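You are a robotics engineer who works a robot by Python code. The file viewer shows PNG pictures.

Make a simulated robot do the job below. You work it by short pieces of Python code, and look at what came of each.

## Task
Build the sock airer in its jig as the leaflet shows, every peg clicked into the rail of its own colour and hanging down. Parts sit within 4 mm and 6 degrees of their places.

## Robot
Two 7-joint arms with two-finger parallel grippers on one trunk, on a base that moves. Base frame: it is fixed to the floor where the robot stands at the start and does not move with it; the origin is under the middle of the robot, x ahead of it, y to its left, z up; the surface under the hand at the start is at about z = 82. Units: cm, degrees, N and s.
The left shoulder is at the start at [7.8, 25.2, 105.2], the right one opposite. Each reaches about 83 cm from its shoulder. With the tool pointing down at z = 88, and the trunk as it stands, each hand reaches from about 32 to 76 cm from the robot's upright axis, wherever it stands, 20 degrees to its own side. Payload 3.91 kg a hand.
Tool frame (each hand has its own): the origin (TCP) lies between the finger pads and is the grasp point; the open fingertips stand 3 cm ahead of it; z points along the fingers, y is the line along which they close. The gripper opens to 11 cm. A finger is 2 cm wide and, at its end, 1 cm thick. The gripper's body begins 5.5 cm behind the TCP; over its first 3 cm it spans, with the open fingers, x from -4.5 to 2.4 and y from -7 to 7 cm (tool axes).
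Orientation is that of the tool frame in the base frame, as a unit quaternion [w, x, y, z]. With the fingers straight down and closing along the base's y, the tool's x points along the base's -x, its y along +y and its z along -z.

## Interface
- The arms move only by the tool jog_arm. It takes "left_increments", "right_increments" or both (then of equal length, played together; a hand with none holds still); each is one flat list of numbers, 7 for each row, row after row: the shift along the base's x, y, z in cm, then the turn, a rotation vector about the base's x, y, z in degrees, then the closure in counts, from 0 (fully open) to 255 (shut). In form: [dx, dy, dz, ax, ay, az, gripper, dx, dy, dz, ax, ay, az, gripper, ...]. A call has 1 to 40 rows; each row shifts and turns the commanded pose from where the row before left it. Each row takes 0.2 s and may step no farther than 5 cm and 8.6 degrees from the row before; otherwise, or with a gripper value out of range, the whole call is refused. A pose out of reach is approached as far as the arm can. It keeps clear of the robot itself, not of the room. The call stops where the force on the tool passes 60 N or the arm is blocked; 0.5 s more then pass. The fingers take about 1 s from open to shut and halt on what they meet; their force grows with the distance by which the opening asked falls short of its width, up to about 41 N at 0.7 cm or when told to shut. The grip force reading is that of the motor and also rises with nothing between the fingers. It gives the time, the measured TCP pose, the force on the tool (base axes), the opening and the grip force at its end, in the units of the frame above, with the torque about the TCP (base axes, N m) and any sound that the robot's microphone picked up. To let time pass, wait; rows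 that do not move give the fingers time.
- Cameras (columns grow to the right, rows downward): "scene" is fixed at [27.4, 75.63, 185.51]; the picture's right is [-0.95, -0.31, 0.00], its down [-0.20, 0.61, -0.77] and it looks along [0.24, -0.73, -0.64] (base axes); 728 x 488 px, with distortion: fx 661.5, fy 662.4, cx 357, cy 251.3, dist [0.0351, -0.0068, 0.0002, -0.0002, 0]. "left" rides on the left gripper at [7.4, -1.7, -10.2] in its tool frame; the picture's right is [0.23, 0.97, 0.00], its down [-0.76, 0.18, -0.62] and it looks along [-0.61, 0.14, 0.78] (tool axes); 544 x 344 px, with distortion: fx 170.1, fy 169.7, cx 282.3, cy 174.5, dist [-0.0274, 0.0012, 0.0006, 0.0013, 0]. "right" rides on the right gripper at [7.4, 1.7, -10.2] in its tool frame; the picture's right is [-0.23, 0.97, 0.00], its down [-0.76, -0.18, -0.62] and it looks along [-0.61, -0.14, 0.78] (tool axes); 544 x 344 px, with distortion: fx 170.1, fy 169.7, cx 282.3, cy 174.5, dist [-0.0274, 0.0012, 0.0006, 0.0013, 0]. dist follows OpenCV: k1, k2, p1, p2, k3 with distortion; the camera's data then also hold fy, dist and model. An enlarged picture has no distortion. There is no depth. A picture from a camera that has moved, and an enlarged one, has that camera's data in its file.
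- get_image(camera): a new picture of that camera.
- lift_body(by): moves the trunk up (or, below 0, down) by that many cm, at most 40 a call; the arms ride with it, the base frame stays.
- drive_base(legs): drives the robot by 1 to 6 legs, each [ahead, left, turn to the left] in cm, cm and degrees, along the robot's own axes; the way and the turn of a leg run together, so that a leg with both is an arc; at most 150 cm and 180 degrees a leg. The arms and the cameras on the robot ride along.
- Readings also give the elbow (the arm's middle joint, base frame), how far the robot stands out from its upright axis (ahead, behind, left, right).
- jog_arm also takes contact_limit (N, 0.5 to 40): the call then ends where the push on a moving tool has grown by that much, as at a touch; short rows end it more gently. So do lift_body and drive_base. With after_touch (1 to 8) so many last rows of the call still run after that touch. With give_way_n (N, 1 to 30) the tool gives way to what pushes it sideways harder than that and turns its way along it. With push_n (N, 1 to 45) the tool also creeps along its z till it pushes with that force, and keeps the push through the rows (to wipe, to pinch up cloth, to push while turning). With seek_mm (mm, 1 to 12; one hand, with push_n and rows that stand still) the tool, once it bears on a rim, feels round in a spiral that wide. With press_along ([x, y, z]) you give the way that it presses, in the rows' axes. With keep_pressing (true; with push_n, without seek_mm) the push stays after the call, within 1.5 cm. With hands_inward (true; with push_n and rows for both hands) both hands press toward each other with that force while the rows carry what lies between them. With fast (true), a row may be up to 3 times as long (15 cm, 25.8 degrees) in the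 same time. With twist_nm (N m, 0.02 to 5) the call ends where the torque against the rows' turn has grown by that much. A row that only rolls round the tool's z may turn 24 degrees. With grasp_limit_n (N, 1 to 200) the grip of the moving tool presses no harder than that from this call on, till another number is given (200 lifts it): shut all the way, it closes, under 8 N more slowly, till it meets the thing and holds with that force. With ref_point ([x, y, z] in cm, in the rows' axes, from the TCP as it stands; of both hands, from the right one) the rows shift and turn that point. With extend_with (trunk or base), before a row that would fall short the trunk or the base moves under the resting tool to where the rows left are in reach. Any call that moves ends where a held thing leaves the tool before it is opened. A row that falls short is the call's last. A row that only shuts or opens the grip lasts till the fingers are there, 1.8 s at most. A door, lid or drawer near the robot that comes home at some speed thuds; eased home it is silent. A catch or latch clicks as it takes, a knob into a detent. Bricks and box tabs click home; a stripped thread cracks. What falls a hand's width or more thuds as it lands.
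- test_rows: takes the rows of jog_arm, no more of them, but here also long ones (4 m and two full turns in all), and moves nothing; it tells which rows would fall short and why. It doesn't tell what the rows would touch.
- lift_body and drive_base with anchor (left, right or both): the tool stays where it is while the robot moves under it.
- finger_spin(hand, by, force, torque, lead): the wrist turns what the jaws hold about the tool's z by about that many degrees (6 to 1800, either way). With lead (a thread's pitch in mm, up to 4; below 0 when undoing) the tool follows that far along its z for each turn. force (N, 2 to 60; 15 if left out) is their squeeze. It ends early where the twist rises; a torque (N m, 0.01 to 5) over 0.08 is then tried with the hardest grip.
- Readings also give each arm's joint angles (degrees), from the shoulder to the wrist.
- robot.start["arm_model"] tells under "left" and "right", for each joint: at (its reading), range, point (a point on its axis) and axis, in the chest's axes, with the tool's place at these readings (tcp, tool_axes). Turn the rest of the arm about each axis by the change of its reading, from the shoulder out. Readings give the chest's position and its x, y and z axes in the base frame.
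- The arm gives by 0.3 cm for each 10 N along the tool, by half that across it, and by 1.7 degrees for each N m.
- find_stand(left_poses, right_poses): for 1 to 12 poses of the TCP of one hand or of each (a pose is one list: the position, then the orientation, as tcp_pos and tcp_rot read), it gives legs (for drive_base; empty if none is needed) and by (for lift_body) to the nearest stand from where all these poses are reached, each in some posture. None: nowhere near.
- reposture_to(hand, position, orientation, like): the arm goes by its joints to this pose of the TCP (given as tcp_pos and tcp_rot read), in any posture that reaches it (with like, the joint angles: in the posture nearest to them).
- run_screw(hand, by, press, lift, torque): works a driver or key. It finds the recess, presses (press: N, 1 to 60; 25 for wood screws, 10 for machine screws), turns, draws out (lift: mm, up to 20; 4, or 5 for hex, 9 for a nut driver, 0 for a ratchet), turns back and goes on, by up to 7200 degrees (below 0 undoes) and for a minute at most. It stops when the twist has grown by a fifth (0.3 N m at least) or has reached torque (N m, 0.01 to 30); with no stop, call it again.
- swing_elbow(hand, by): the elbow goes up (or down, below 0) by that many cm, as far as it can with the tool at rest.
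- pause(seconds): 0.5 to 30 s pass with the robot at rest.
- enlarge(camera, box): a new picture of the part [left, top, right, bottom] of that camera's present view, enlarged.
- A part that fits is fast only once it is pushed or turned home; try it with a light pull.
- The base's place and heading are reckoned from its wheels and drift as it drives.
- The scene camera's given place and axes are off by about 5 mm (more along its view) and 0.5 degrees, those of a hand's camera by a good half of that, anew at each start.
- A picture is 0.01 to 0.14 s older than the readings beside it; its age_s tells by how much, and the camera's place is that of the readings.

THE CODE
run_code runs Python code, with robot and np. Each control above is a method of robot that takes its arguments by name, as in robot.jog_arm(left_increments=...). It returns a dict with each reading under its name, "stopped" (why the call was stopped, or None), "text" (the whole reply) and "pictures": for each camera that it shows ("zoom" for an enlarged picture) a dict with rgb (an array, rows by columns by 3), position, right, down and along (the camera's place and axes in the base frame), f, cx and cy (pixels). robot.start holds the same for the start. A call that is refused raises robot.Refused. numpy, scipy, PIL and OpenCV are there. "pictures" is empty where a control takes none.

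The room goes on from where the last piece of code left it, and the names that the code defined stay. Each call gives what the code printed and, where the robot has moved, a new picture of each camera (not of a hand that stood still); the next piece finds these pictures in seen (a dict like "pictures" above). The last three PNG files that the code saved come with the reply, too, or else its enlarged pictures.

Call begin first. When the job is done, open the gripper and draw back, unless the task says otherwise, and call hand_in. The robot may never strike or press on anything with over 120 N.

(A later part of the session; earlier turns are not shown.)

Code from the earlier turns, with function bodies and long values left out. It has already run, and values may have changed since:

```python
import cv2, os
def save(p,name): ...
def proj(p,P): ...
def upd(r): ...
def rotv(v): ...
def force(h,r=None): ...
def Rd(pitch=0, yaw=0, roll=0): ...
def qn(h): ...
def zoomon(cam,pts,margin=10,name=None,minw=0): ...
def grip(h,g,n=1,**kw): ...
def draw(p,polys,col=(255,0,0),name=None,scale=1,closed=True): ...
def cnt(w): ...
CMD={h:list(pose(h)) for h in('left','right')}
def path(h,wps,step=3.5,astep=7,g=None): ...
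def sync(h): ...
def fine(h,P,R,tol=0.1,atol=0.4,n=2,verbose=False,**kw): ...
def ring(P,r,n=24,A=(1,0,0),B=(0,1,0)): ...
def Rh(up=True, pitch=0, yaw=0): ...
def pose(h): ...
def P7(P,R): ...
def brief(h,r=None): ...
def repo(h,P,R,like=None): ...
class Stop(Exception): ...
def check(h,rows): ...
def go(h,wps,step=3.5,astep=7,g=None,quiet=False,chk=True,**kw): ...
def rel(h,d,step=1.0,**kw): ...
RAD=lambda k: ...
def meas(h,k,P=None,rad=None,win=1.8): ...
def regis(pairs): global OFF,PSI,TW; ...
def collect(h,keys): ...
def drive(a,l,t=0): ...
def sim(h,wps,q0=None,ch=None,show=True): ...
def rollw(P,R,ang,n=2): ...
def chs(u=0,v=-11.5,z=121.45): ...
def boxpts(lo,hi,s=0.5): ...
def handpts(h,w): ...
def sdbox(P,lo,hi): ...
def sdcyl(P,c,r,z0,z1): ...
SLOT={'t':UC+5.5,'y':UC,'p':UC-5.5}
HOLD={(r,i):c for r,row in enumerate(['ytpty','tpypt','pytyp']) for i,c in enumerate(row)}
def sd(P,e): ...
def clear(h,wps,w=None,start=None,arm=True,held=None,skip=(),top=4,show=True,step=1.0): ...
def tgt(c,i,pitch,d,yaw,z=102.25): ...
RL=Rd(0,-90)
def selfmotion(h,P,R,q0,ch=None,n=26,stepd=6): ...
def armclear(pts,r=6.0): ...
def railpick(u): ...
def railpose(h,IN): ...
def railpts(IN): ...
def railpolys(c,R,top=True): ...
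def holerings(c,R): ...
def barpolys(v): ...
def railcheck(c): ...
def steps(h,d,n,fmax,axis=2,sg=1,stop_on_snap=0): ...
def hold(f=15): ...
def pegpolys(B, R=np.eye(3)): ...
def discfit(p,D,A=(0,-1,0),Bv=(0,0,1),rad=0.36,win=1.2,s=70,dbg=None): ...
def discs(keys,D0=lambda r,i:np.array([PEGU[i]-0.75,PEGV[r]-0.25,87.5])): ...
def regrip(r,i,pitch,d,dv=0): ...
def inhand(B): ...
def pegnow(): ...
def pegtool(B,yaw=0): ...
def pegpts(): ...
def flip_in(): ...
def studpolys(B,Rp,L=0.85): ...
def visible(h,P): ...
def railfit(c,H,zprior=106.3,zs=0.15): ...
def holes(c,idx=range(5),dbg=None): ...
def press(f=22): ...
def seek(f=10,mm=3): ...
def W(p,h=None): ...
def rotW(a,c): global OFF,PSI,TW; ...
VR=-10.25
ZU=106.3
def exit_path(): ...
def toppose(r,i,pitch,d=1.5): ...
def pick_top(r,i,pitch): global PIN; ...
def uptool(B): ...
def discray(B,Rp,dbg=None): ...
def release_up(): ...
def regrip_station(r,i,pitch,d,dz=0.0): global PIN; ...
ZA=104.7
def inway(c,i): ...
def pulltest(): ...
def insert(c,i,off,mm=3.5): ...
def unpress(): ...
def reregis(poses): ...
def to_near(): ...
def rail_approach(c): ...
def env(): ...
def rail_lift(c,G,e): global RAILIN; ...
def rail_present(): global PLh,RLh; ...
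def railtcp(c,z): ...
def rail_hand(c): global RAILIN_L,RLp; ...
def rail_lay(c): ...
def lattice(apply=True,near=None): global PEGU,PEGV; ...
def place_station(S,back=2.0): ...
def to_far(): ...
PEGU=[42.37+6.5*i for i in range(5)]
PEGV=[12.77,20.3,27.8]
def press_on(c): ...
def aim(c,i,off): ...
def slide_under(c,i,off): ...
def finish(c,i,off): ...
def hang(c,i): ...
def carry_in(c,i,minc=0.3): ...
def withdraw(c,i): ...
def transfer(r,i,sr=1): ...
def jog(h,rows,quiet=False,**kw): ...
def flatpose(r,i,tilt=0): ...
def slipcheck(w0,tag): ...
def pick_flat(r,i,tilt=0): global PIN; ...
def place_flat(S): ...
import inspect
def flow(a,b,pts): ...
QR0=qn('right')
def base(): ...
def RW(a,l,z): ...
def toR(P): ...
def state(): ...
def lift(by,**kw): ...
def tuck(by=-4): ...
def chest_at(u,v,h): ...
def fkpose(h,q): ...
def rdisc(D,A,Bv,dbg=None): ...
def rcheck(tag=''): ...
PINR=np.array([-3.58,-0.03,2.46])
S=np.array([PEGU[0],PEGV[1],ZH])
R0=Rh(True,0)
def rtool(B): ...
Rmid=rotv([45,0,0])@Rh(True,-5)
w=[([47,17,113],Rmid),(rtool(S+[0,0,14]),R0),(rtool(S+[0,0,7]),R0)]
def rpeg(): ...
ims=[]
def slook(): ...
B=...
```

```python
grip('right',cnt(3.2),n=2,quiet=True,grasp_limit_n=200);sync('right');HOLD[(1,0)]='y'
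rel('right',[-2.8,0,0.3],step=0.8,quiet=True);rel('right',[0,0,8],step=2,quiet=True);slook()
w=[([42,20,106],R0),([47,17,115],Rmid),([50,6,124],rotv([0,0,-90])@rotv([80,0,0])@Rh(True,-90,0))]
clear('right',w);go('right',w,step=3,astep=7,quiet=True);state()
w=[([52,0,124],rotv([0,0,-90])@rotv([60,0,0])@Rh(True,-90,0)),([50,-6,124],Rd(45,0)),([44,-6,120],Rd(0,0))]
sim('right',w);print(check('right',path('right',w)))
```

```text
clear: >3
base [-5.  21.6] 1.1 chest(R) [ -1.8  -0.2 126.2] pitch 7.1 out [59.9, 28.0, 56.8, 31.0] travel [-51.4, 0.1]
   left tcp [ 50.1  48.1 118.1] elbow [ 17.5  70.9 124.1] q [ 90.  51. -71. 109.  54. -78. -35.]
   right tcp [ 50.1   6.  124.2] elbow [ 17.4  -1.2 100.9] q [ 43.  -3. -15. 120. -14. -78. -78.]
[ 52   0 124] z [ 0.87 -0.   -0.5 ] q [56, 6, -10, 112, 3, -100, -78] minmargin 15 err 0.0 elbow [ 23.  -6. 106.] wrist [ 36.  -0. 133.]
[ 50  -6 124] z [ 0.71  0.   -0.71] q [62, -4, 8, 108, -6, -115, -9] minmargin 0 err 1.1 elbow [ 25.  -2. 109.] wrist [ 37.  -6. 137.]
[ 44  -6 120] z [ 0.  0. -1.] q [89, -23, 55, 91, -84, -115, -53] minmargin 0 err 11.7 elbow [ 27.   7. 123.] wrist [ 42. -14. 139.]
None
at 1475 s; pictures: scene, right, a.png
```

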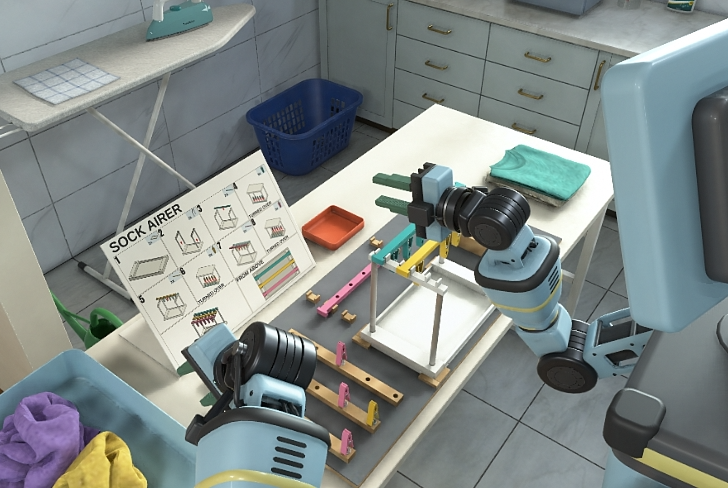

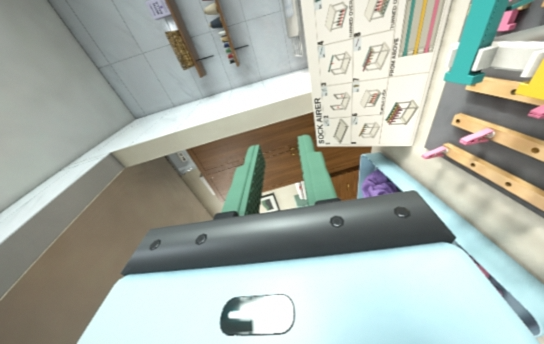

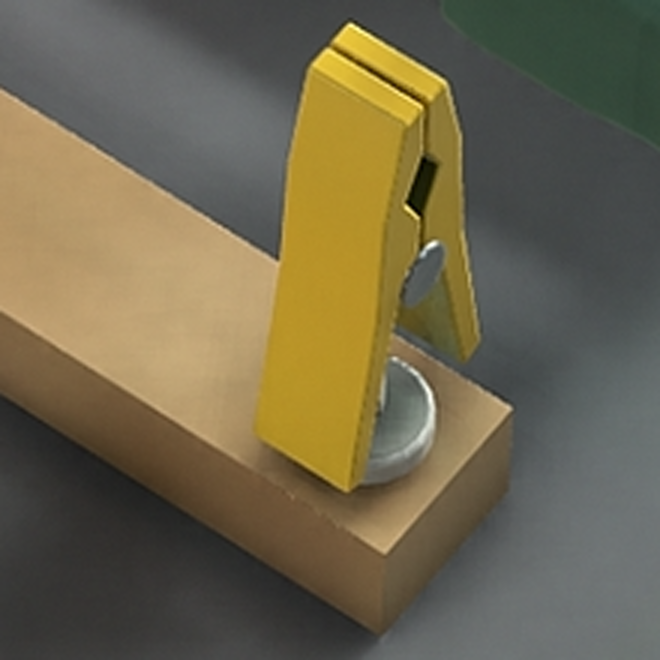

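```python
b,h=base();d=rotv([0,0,-h])@(np.array([-4,-11.75,0])-b)
drive(float(d[0]),float(d[1]),float(-h))
b,h=base();d=rotv([0,0,-h])@(np.array([0.2,-11.75,0])-b)
drive(float(d[0]),float(d[1]),0);state()
# joint path to the old posture
qs=[qn('right'),np.array([60,30,-35,115,-40,-25,-100.]),np.array([90,55,-70,110,-95,40,-130.]),QR0]
for a,b_ in zip(qs[:-1],qs[1:]):
    print([fkpose('right',a+s*(b_-a))[0].round().tolist() for s in(0,.25,.5,.75,1)])
```

```text
[-8.86, -9.74, -20.2] None [ -4.84 -12.27   0.  ] -0.8946074080219759
[-3.88, -10.87, -20.0] None [  0.23 -11.69   0.  ] -0.6946074080219766
base [  0.2 -11.7] -0.7 chest(R) [ -1.6  -0.2 126.1] pitch 7.0 out [59.8, 28.0, 56.8, 31.0] travel [-51.4, 0.1]
   left tcp [ 56.2  13.1 118.2] elbow [ 24.2  37.2 124.2] q [ 90.  51. -71. 109.  54. -78. -35.]
   right tcp [ 54.8 -28.9 124.5] elbow [ 22.1 -34.9 100.8] q [ 43.  -3. -15. 121. -14. -78. -78.]
[[55.0, -29.0, 124.0], [56.0, -30.0, 131.0], [55.0, -30.0, 137.0], [53.0, -29.0, 141.0], [52.0, -27.0, 143.0]]
[[52.0, -27.0, 143.0], [49.0, -22.0, 142.0], [48.0, -19.0, 137.0], [50.0, -21.0, 130.0], [53.0, -28.0, 124.0]]
[[53.0, -28.0, 124.0], [52.0, -30.0, 121.0], [51.0, -34.0, 119.0], [49.0, -37.0, 118.0], [46.0, -41.0, 119.0]]
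at 1481 s; pictures: scene, right, left
```

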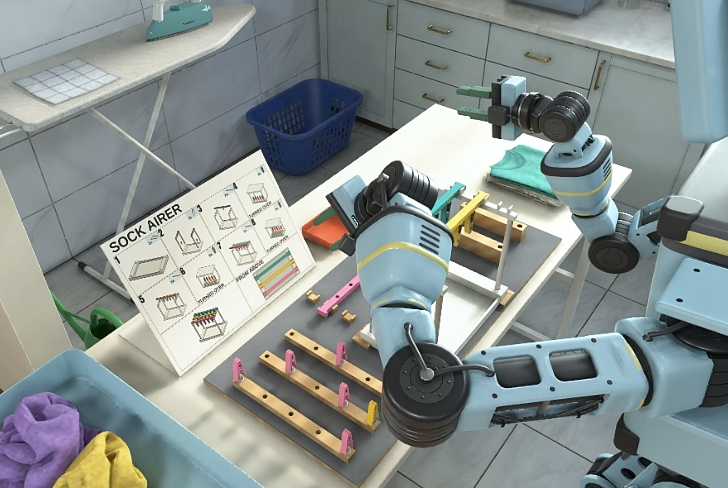

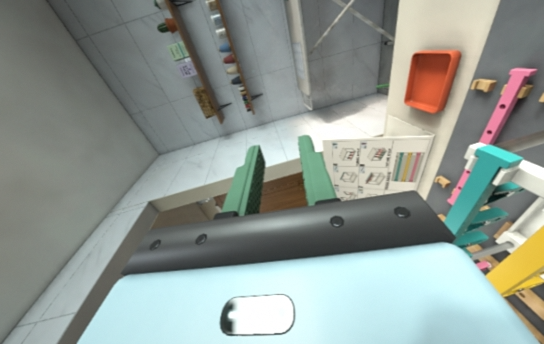

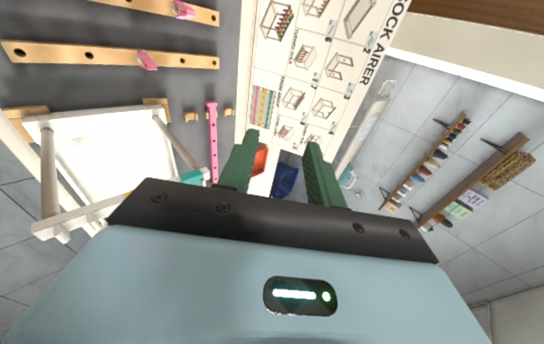

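```python
go('left',[([52,22,114],rotv([0,-35,0])@RL)],step=3,astep=6,quiet=True)
qs[2]=np.array([98,58,-70,112,-95,40,-130.]);qs[3]=QR0+[4,3,0,0,0,0,0]
for q in qs[1:]:
    P,R=fkpose('right',q);print(P.round());assert P[2]>118
    repo('right',P,R,like=q)
go('right',[([46,-40,120],Rd(0,0))],quiet=True)
reregis([([50,-40,114],Rd(0,0)),([53,-41,104],Rd(0,0)),([54,-38,106],Rd(10,-30))]);state()
```

```text
[ 52. -27. 143.]
R t=1486 [ 51.72 -27.04 142.71] z [0.64 0.32 0.7 ] F [ 0.4 -0.2  0.1] T [-0.    0.03 -0.02] open 3.15 gf 0.1 q [111, 47, -101, 115, -50, -60, -52] 
[ 52. -29. 131.]
R t=1489 [ 51.76 -29.37 131.27] z [ 0.66  0.67 -0.34] F [ 0.3  0.2 -0.1] T [-0.03 -0.    0.  ] open 3.15 gf 0.0 q [96, 58, -68, 112, -96, 41, -130] 
[ 46. -43. 122.]
R t=1491 [ 46.15 -43.16 122.3 ] z [ 0.05  0.01 -1.  ] F [-0.7  0.1 -0.5] T [-0.01 -0.01  0.  ] open 3.15 gf 0.1 q [109, 52, -81, 95, -82, 105, -132] 
regis n=14 yaw 0.06 shift at features [-0.34  0.17] rms 0.072 max 0.16
base [ -0.1 -11.6] -0.6 chest(R) [ -1.5  -0.1 126.2] pitch 7.1 out [58.5, 28.0, 61.4, 51.1] travel [-51.4, 0.1]
   left tcp [ 51.7  22.2 114.1] elbow [ 17.6  42.  123.9] q [ 86.  64. -70. 111.  64. -77. -43.]
   right tcp [ 53.7 -37.9 105.9] elbow [ 27.2 -56.2 124.6] q [  94.   40.  -87.   86. -103.   88. -104.]
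at 1497 s; pictures: scene, right, left, 2062_zoom.png, 2063_zoom.png, 2064_zoom.png
```

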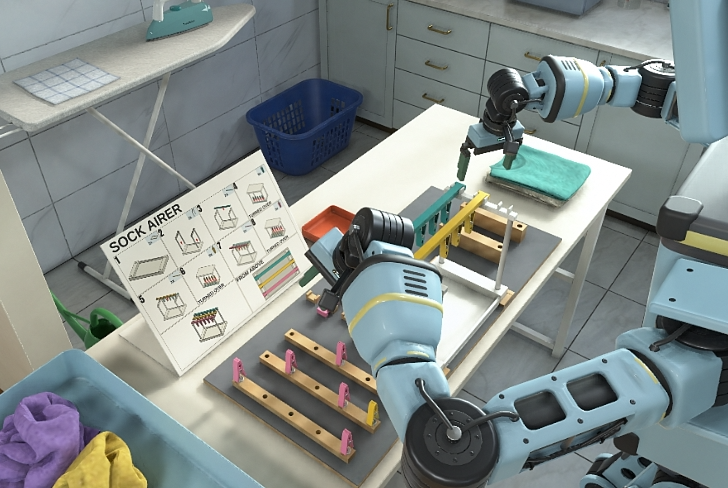

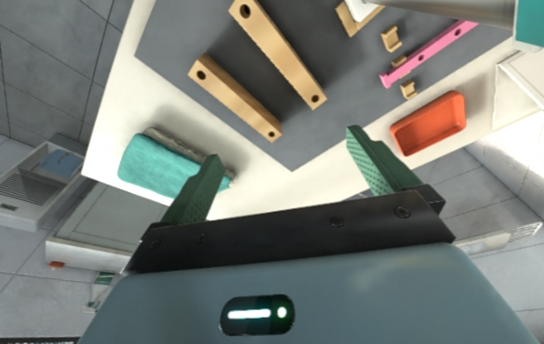

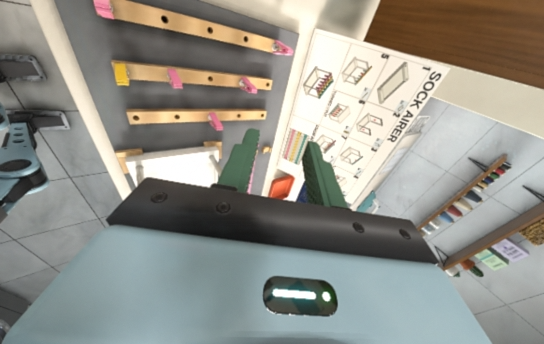

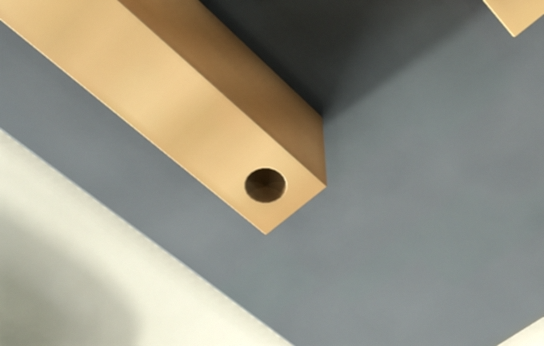

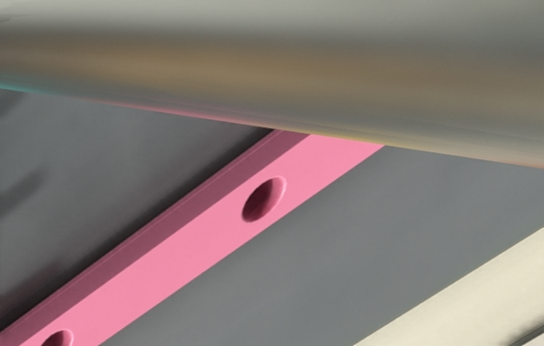

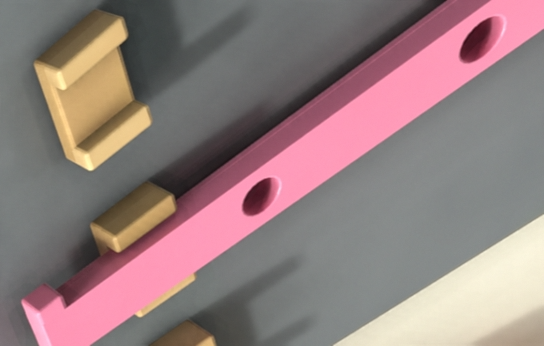

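```python
w=[([46,21,106],Rh(True,-60))];clear('left',w);go('left',w,step=3,astep=7,quiet=True,g=cnt(3.2))
lattice();print(PEGU,PEGV)
press_on('y')
```

```text
clear: >3
    (0, 3) [-0.35  0.23]    (0, 4) [-0.41  0.26]    (1, 2) [-0.3   0.13]    (1, 4) [-0.42  0.16]    (2, 1) [-0.27  0.06]    (2, 2) [-0.32  0.07]    (2, 3) [-0.38  0.09]
   lattice off [-0.34  0.13  0.  ]
[np.float64(42.22039355006652), np.float64(48.72039355006652), np.float64(55.22039355006652), np.float64(61.72039355006652), np.float64(68.22039355006652)] [np.float64(13.119438392504204), np.float64(20.649438392504205), np.float64(28.149438392504205)]
clear: finger-raily 0.9@2, finger-hungy2 2.4@2, finger-hungwy2 2.4@2, finger-hungwy3 3.4@2
   >> stopped in row 7 (right hand): the force on the tool changed by as much as was asked; the commanded pose now lies on the row's line, as far along as the tool got
R t=1507 [ 47.68 -10.34 110.58] z [ 0. -0. -1.] F [-0.5 -0.2  0.4] T [ 0.    0.   -0.02] open 0.0 gf 31.9 q [98, 6, -86, 74, -90, 95, -112] stopped in row 7 (right hand): the force on the tool changed by as much as was asked; the commanded pose now lies on the row's line, as far along as the tool got
R t=1508 [ 47.65 -10.35 110.55] z [ 0.01  0.   -1.  ] F [ 2.1 -0.3 20.9] T [-0.01 -0.08  0.03] open 0.0 gf 31.5 q [98, 6, -86, 74, -90, 94, -112] 
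R t=1509 [ 47.65 -10.34 110.55] z [ 0.01  0.   -1.  ] F [ 1.6 -0.1 21.2] T [-0.02 -0.05  0.01] open 0.0 gf 31.6 q [98, 6, -86, 74, -90, 94, -112]
at 1509 s; pictures: scene, right, left, b.png
```

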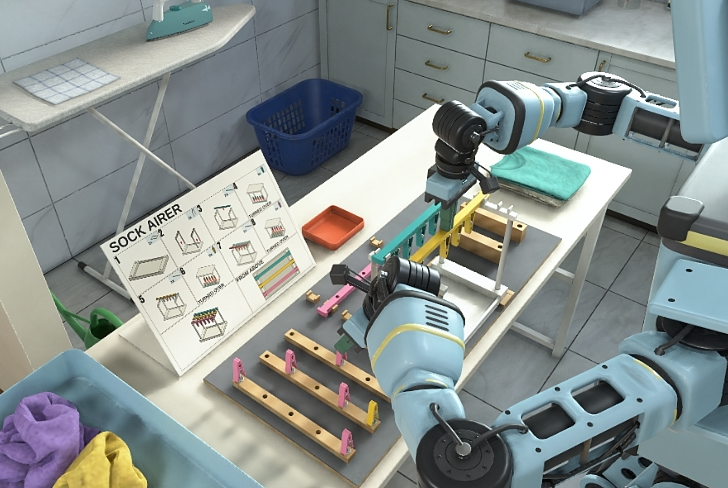

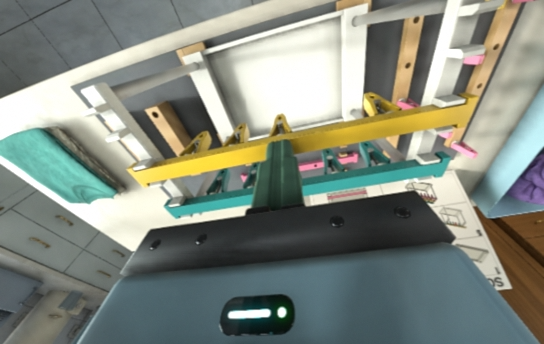

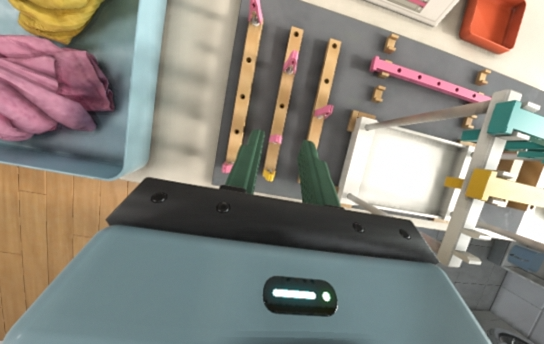

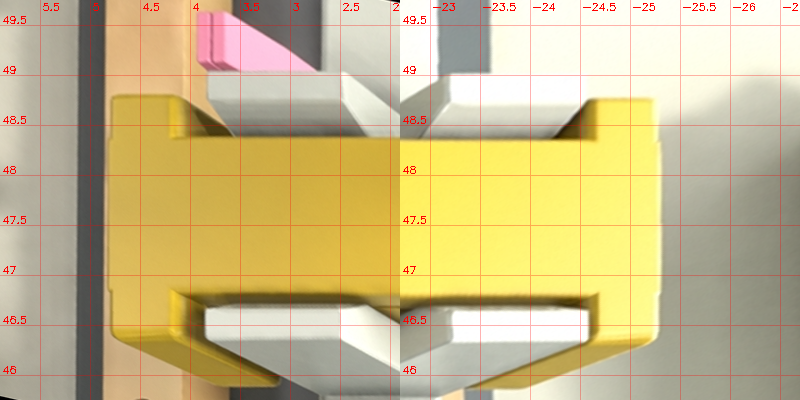

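```python
regrip_station(1,0,5,1.5,dz=-0.15)
v1=VR+4.8
w=flip_in()+[pegtool([39.5,v1-3,ZA]),pegtool([SLOT['y']-3.0,v1-3.2,ZA])]
assert clear('left',w,held=pegpts())>0.5
go('left',w[:3],step=3,astep=8,quiet=True);go('left',w[3:],step=2,astep=5,quiet=True);upd(robot.pause(seconds=0.5))
dbg=[];H_=holes('y',dbg=dbg);print(H_.keys())
if H_: print(railfit('y',H_,106.35,0.1)[0]-[SLOT['y'],VR,ZU]);save(np.hstack(dbg),'b.png')
```

```text
clear: motor-board 1.7@2, motor-table 2.6@2, finger-strip1 2.6@2, finger-pegw20 3.3@2
   disc off [ 0.   -0.13  0.15] min [ 0.06 -0.14  0.12] 0.36 0.003 130 True
L t=1516 [40.97 20.52 88.83] z [ 1.    0.   -0.08] F [-0.3  0.1  0.1] T [0.02 0.02 0.01] open 1.56 gf 40.8 q [42, 62, -96, 109, -61, -69, -52] 
   disc off [-0.   -0.05  0.18] min [ 0.09 -0.06  0.11] 0.36 0.003 105 True
PIN [-3.65  0.06  1.71]
clear: finger-hungy2 0.8@6, held-hungwy2 1.7@6, held-hungy2 1.8@6, held-raily 1.9@6
   hole 1 [-0.25 -0.63] 0.49 0.086 0.34 False
dict_keys([])
at 1531 s; pictures: scene, left, a.png
```

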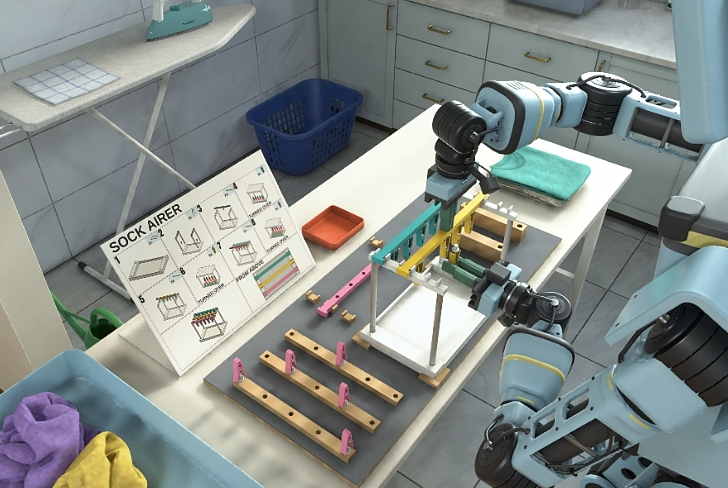

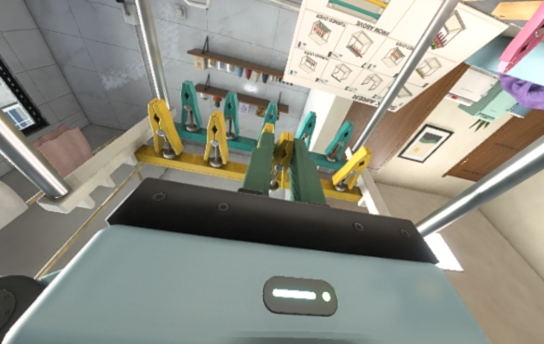

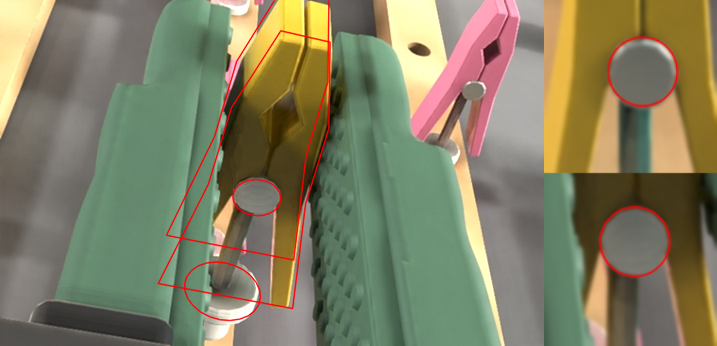

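```python
w=[pegtool([SLOT['y']-3.6,v1-3.2,ZA]),pegtool([SLOT['y']-3.6,v1+3.6,ZA])]
assert clear('left',w,held=pegpts())>0.5
go('left',w,step=1.5,quiet=True);upd(robot.pause(seconds=0.5))
dbg=[];H_=holes('y',dbg=dbg);print(H_.keys())
if H_: print(railfit('y',H_,106.35,0.1)[0]-[SLOT['y'],VR,ZU])
B,Rp=pegnow();o=discray(B,Rp,dbg);save(np.hstack([cv2.resize(d,(300,300)) for d in dbg]),'b.png')
```

```text
clear: finger-hungy2 0.8@0, finger-hungy0 1.3@1, held-hungwy2 1.8@0, held-hungy2 1.9@0
   hole 1 [0.12 0.1 ] 0.44 0.005 0.73 True
dict_keys([1])
[0.17 0.09 0.05]
   disc off [-0.   -0.01  0.01] min [-0.   -0.01  0.01] 0.36 0.005 125 True
at 1534 s; pictures: scene, left, b.png
```

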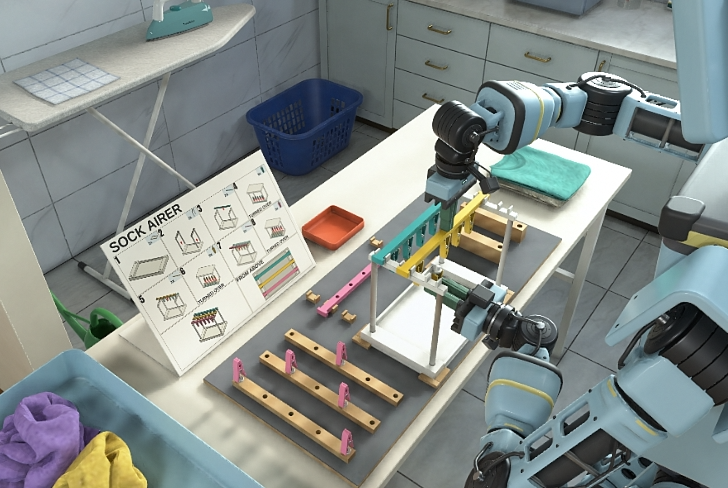

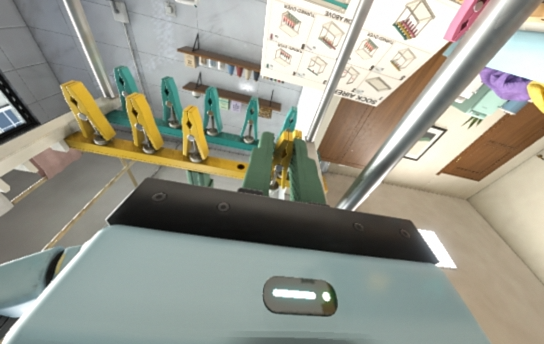

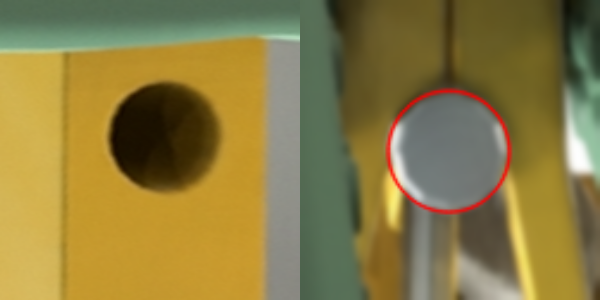

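```python
off=np.array([0.14,0.1,0])
w=[pegtool([SLOT['y']-3.6,v1,ZA]),pegtool([SLOT['y']-2.0,v1,ZA])]
assert clear('left',w+[pegtool([SLOT['y'],v1,ZA])],held=pegpts())>0.5
go('left',w,step=1.2,quiet=True)
slide_under('y',1,off);finish('y',1,off)
```

```text
clear: held-raily 0.7@2, finger-hungy0 1.3@0, finger-hungy2 1.8@2, finger-legNL 2.1@0
   peg vs hole [ 0.11 -0.   -1.44] F [ 0.4 -0.3  0.4] R [-0.1  0.5 22.9]
   >> the left tool went since the first touch: [-0.24, 0.14, 0.83] | heard: snap | stopped in row 3 (left hand): it sank and bears again, or is held from two sides; the commanded pose is now the measured one
L t=1542 [ 46.13  -5.42 102.29] z [ 1.   -0.01  0.06] F [-0.2 -2.1 -7.9] T [ 0.06  0.11 -0.02] open 1.55 gf 40.8 q [35, 23, -68, 112, -55, -73, 82] stopped in row 3 (left hand): it sank and bears again, or is held from two sides; the commanded pose is now the measured one
   end vs nominal [-0.12  0.15 -0.27] aimed [0.14 0.1  0.  ] R [ 1.1  1.3 22.1]
   pull [-0.4  0.4  4. ] moved -0.03
clear: finger-hungy1 1.3@0, finger-legNL 1.7@2, finger-hungwy1 1.7@0, finger-hungy2 2.0@0
at 1554 s; pictures: scene, left, a.png, b.png
```

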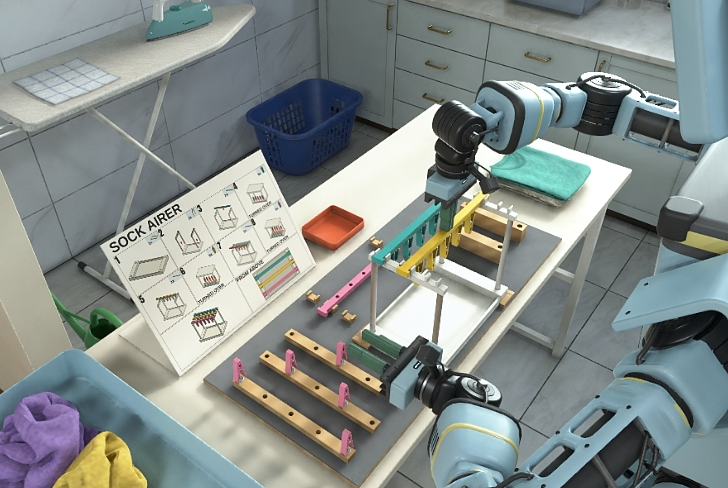

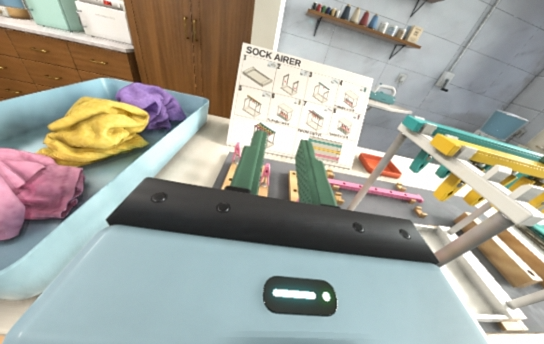

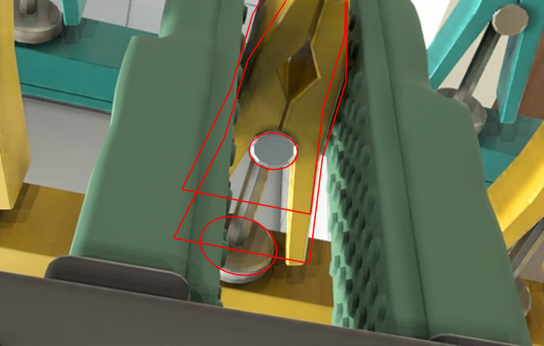

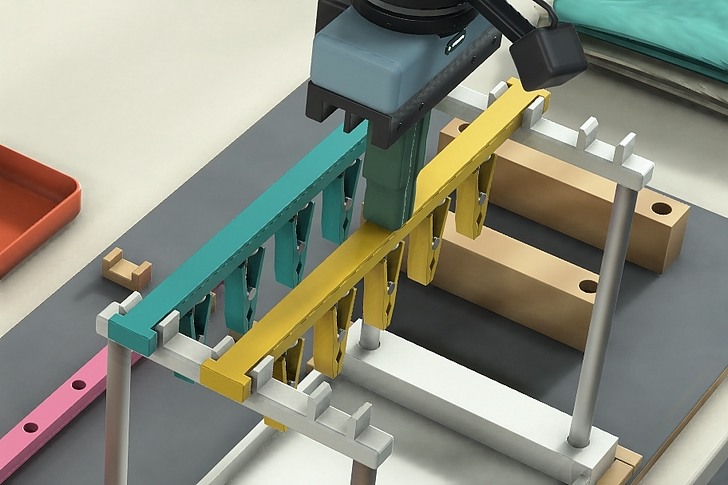

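```python
to_near();state()
```

```text
clear: >3
clear: >3
[8.04, -15.35, -20.2] None [ 12.6  -11.85   0.  ] -0.8379492597039615
[ 14.54 -11.99 121.82]
regis n=9 yaw 0.07 shift at features [0.15 0.15] rms 0.099 max 0.19
base [ 12.7 -11.8] -0.8 chest(R) [  2.1  -0.1 121.5] pitch 18.2 out [59.0, 28.0, 61.9, 52.5] travel [-46.4, 5.1]
   left tcp [ 54.7  23.8 115.9] elbow [ 33.9  42.  121.4] q [ 105.   65.  -60.  110.   98. -115.  -43.]
   right tcp [ 64.3 -36.1 104.2] elbow [ 42.5 -57.8 120.3] q [107.  42. -84.  94. -90.  95. -40.]
at 1575 s; pictures: scene, right, left, 2157_zoom.png, 2158_zoom.png, 2159_zoom.png
```

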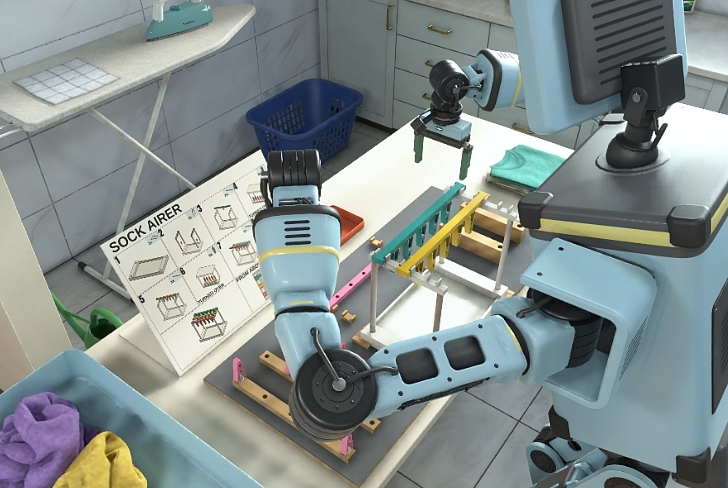

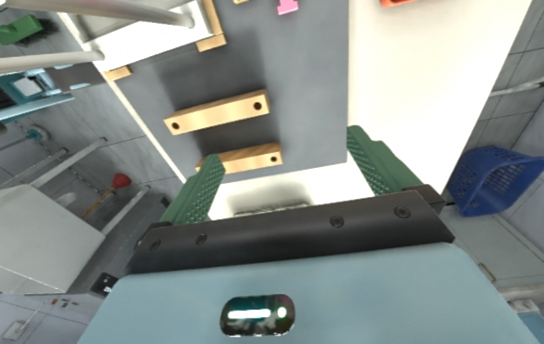

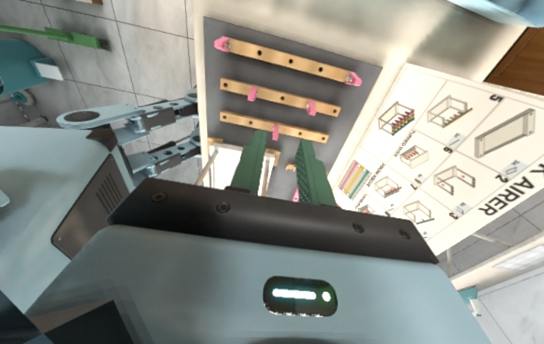

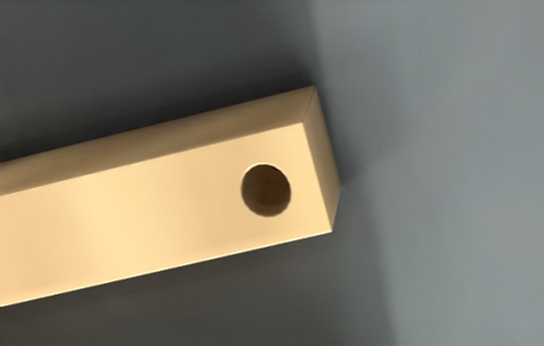

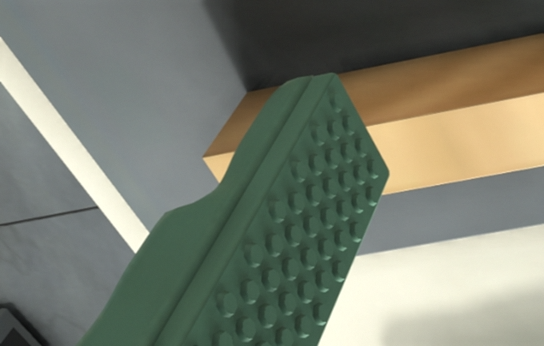

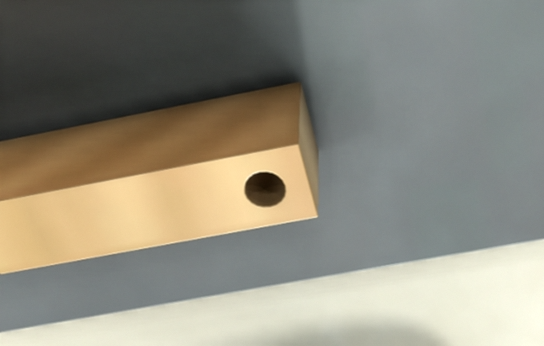

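```python
G,e=rail_approach('p');print(G)
p=zoomon('right',[G*[1,1,0]+[0,0,85]],0,minw=200);save(p,'a.png')
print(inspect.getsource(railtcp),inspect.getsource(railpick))
```

```text
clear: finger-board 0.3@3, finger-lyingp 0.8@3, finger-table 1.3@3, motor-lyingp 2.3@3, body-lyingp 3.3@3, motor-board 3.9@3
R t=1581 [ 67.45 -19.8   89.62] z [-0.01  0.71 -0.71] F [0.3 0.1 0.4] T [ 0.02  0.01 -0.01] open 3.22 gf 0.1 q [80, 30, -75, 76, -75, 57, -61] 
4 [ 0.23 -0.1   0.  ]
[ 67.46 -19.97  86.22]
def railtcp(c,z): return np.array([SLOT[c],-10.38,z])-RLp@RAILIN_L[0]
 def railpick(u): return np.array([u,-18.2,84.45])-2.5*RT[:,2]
at 1581 s; pictures: scene, right, a.png
```

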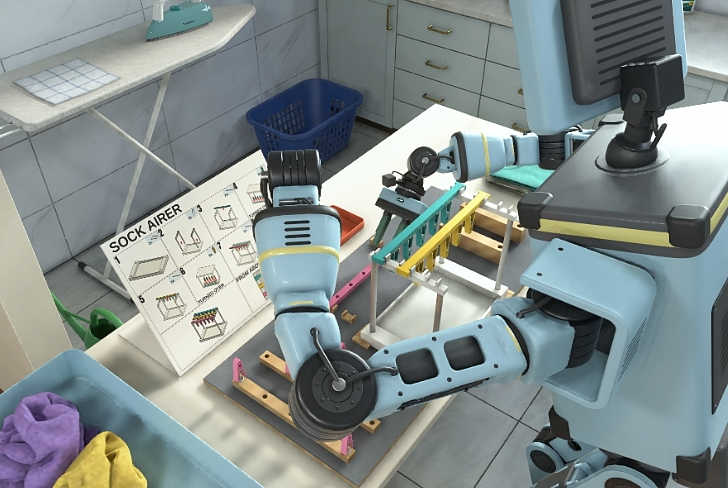

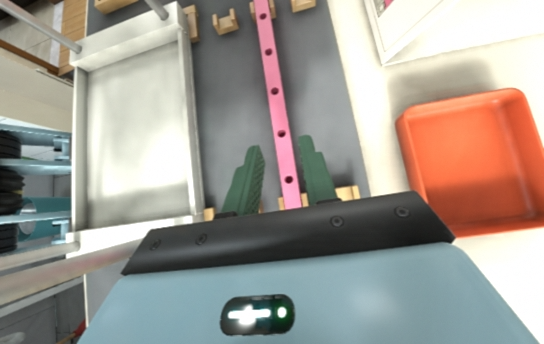

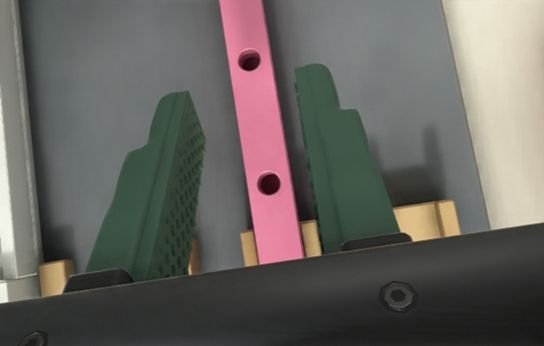

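```python
rail_lift('p',G,e);rail_present()
```

```text
R t=1583 [ 67.52 -19.79  86.12] z [-0.    0.71 -0.71] F [ 0.1 -0.6 -0.6] T [-0.01  0.02 -0.03] open 3.22 gf 0.0 q [77, 28, -75, 71, -75, 56, -66] 
R t=1584 [ 67.49 -19.81  86.11] z [ 0.    0.71 -0.71] F [-0.5  0.1 -0.6] T [-0.08  0.06 -0.01] open 1.53 gf 40.9 q [77, 29, -75, 72, -75, 55, -65] 
clear: forearm-railt 5.8@2, forearm-barR 6.1@2, held-board 7.4@0, forearm-raily 7.7@2
clear: forearm-tub 6.5@1
R t=1591 [ 60.11 -12.6  125.98] z [0.   0.9  0.43] F [ 0.4  0.4 -0.3] T [0.   0.02 0.01] open 1.53 gf 40.8 q [67, 22, -38, 103, -41, 35, -65] 
L t=1595 [ 60.12   1.36 130.43] z [-0.   -0.94  0.34] F [ 0.5 -0.7  0.5] T [0.   0.02 0.03] open 4.44 gf 0.0 q [68, 39, -25, 105, 145, -47, -55] 
L t=1599 [ 60.19  -6.81 133.63] z [-0.   -0.94  0.34] F [-0.1  0.9  0.6] T [-0.02 -0.02  0.  ] open 4.44 gf 0.0 q [76, 30, -32, 105, 132, -39, -46] 
  end [-0.14  0.11 -0.06] [-0.1  -0.01  0.02]
at 1600 s; pictures: scene, right, left, a.png
```

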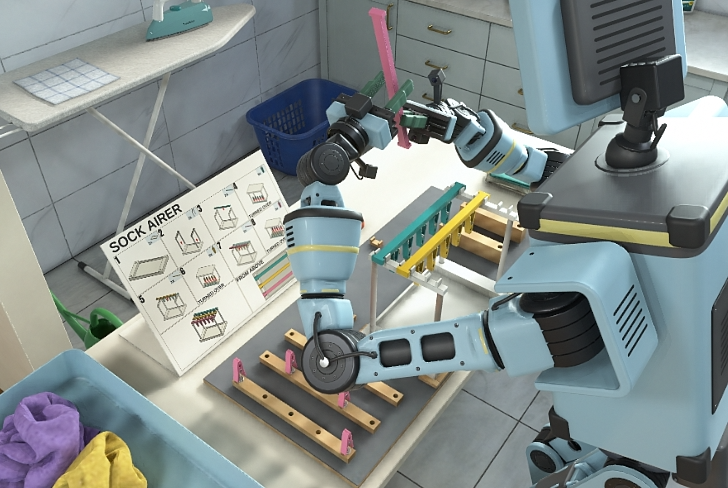

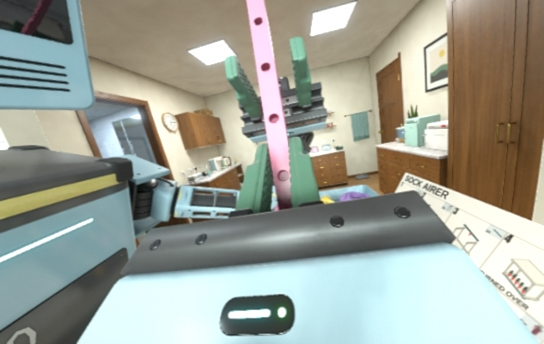

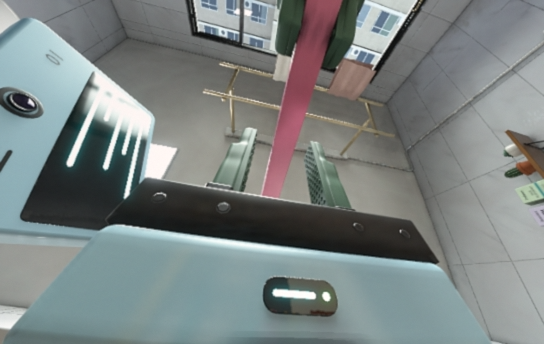

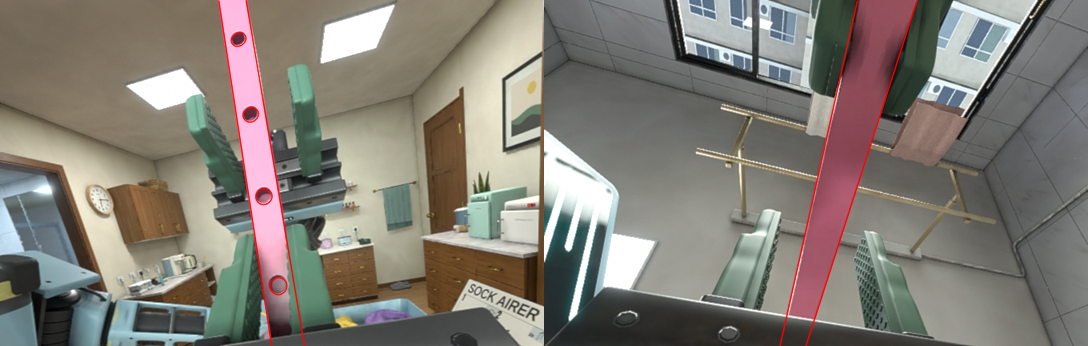

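```python
w=[([58,-6,132],rotv([-55,0,0])@RL),([42.25,-10.4,119.2],RL),([42.25,-10.4,108],RL)]
sim('left',w);print(check('left',path('left',w,3,6)))
t,R=CMD['right']
w=[(t-6*R[:,2]+[0,-3,0],R),([58,-36,122],rotv([60,0,0])@RL),([45,-30,115],rotv([30,0,0])@RL)]
sim('right',w);print(check('right',path('right',w,3,6)))
```

```text
[ 58  -6 132] z [ 0.   -0.82 -0.57] q [107, 33, -46, 98, 114, -80, -17] minmargin 35 err 0.0 elbow [ 46.  29. 122.] wrist [ 58.  10. 143.]
[ 42.25 -10.4  119.2 ] z [ 0.  0. -1.] q [130, 17, -78, 117, 117, -96, 15] minmargin 19 err 0.0 elbow [ 47.  20. 133.] wrist [ 42. -10. 138.]
[ 42.25 -10.4  108.  ] z [ 0.  0. -1.] q [123, 17, -90, 125, 103, -85, 18] minmargin 19 err 0.0 elbow [ 49.  20. 129.] wrist [ 42. -10. 127.]
None
[ 60.01 -21.08 123.36] z [0.   0.91 0.43] q [59, 30, -29, 105, -35, 45, -68] minmargin 39 err 0.0 elbow [ 37. -53. 100.] wrist [ 60. -38. 115.]
[ 58 -36 122] z [ 0.    0.87 -0.5 ] q [89, 59, -44, 100, -49, 80, -46] minmargin 35 err 0.0 elbow [ 34. -65. 116.] wrist [ 58. -52. 131.]
[ 45 -30 115] z [ 0.    0.5  -0.87] q [100, 62, -57, 134, -66, 82, -16] minmargin 10 err 0.0 elbow [ 34. -66. 120.] wrist [ 45. -40. 131.]
None
at 1600 s; pictures: scene
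```

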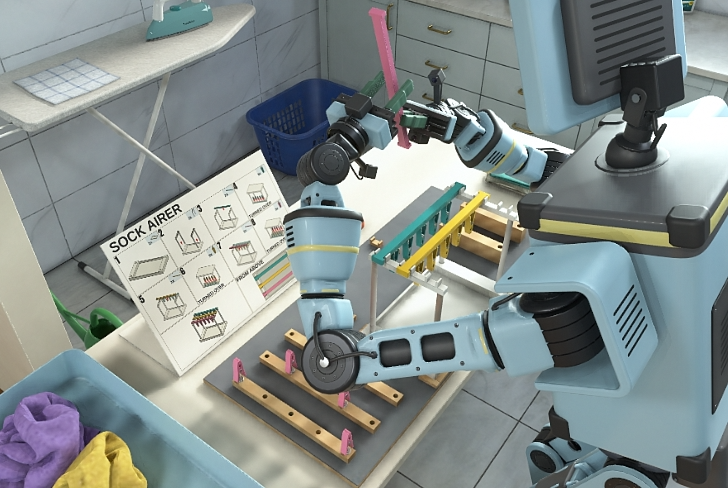

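```python
rail_hand('p')
```

```text
L t=1602 [ 60.01  -6.9  133.74] z [-0.   -0.94  0.34] F [ 0.5 -1.1  0.2] T [-0.03  0.01  0.  ] open 1.52 gf 41.1 q [76, 29, -32, 105, 132, -39, -45] 
[0.01 0.11 1.12]
clear: held-barL 1.7@2, held-barR 1.7@2, finger-raily 3.0@2, held-raily 3.9@2
L t=1614 [ 42.39 -10.32 111.11] z [-0.  0. -1.] F [0.5 1.1 0.4] T [ 0.01 -0.02 -0.01] open 1.52 gf 40.9 q [124, 17, -86, 123, 107, -90, 17] 
L t=1615 [ 42.29 -10.26 109.77] z [-0.    0.01 -1.  ] F [0.1 0.  0.7] T [0.01 0.01 0.  ] open 1.52 gf 41.1 q [122, 17, -87, 124, 105, -89, 18] 
  end [-0.02  0.   -0.02] [0.2  0.11 0.36]
clear: finger-raily 6.1@0, finger-barR 6.1@0
R t=1618 [ 44.86 -30.03 115.14] z [ 0.    0.5  -0.87] F [0.1 0.8 0.5] T [0.   0.02 0.01] open 11.0 gf 0.1 q [94, 60, -50, 134, -67, 86, -14] 
rail [ 42.32 -10.4  108.59] [-0. -1.  0.] [ 0. -0. -1.]
at 1619 s; pictures: scene, right, left, a.png
```

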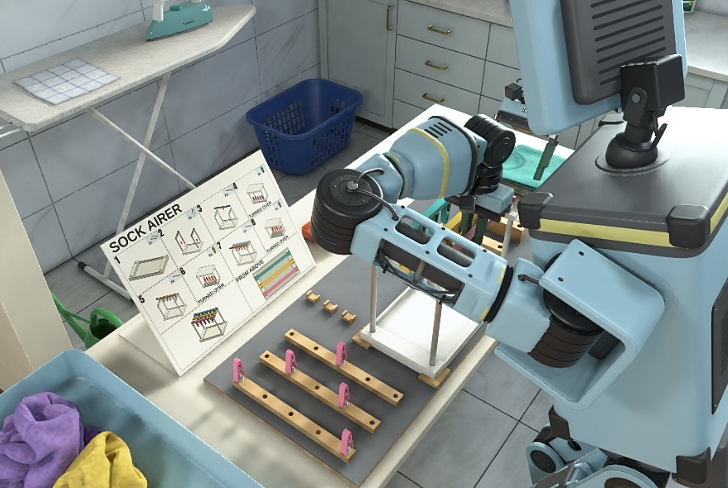

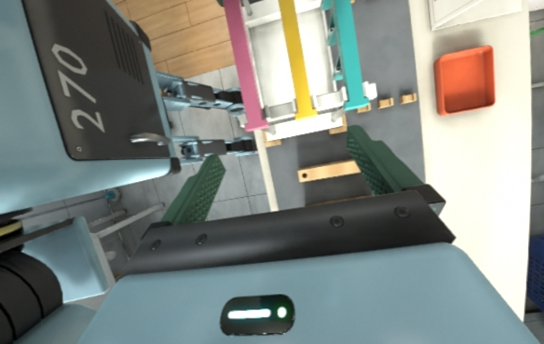

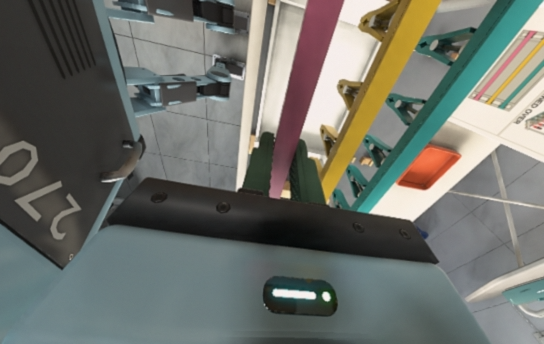

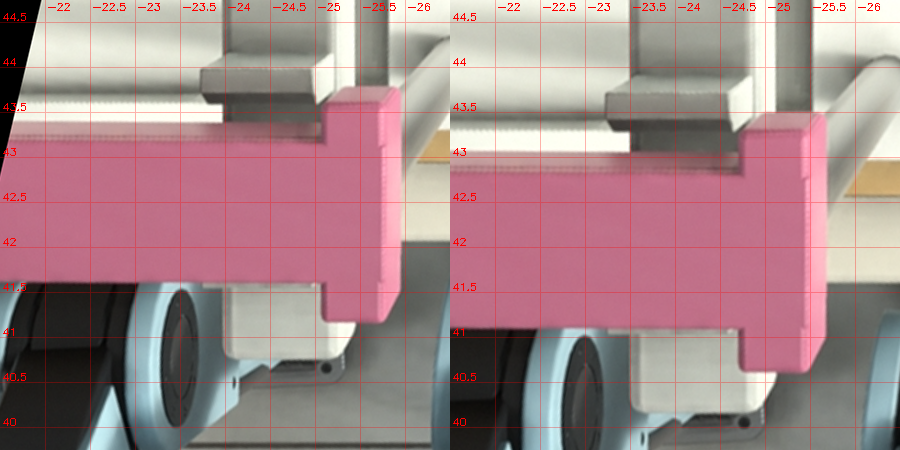

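```python
rel('left',[-0.03,0.25,-0.3],step=0.15,quiet=True);railcheck('p')
```

```text
rail [ 42.22 -10.11 108.24] [-0. -1.  0.] [ 0. -0. -1.]
at 1620 s; pictures: scene, left, a.png
```

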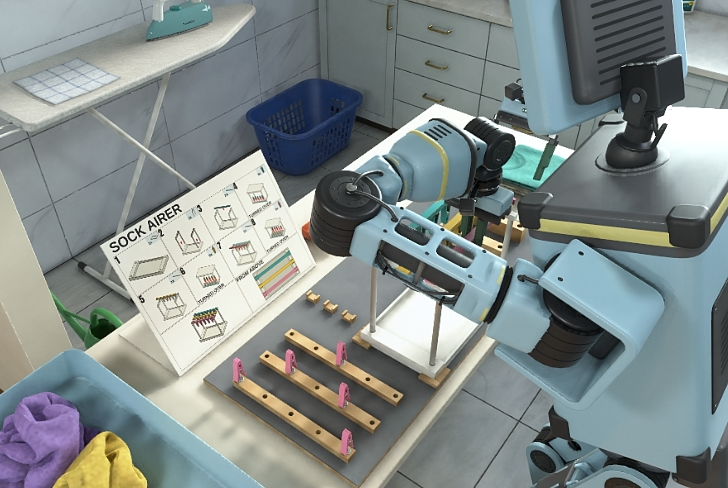

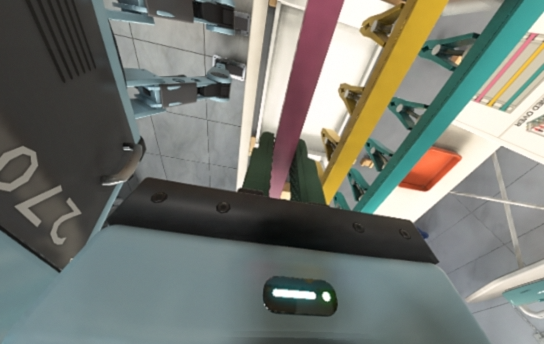

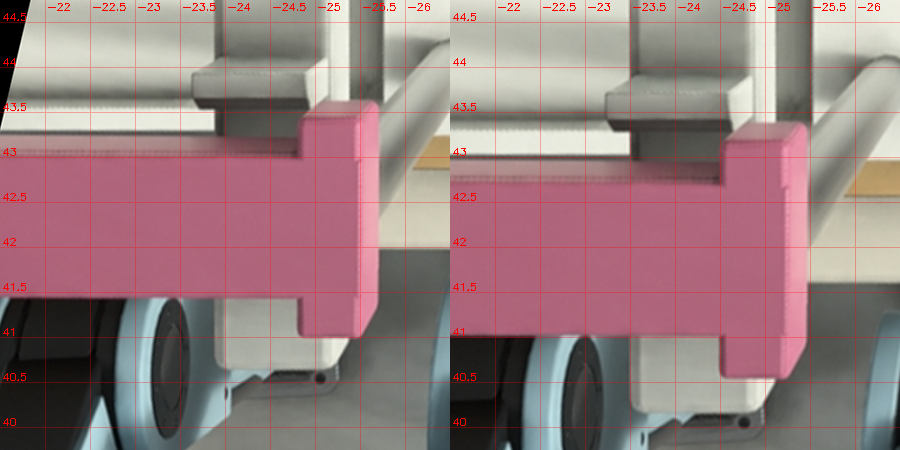

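```python
rel('left',[0.1,0,-0.1],step=0.15,quiet=True);railcheck('p');import shutil;shutil.copy('a.png','b.png') if False else None
rail_lay('p')
```

```text
rail [ 42.32 -10.07 108.33] [-0.01 -1.    0.  ] [ 0. -0. -1.]
   >> stopped in row 11 (left hand): the force on the tool changed by as much as was asked; the commanded pose now lies on the row's line, as far along as the tool got
L t=1624 [ 42.37 -10.23 108.1 ] z [ 0.  0. -1.] F [0.4 0.1 0.5] T [0.03 0.02 0.  ] open 1.52 gf 40.8 q [120, 17, -89, 125, 102, -88, 18] stopped in row 11 (left hand): the force on the tool changed by as much as was asked; the commanded pose now lies on the row's line, as far along as the tool got
rail centre [ 42.37 -10.22 106.98]
at 1628 s; pictures: scene, left, a.png
```

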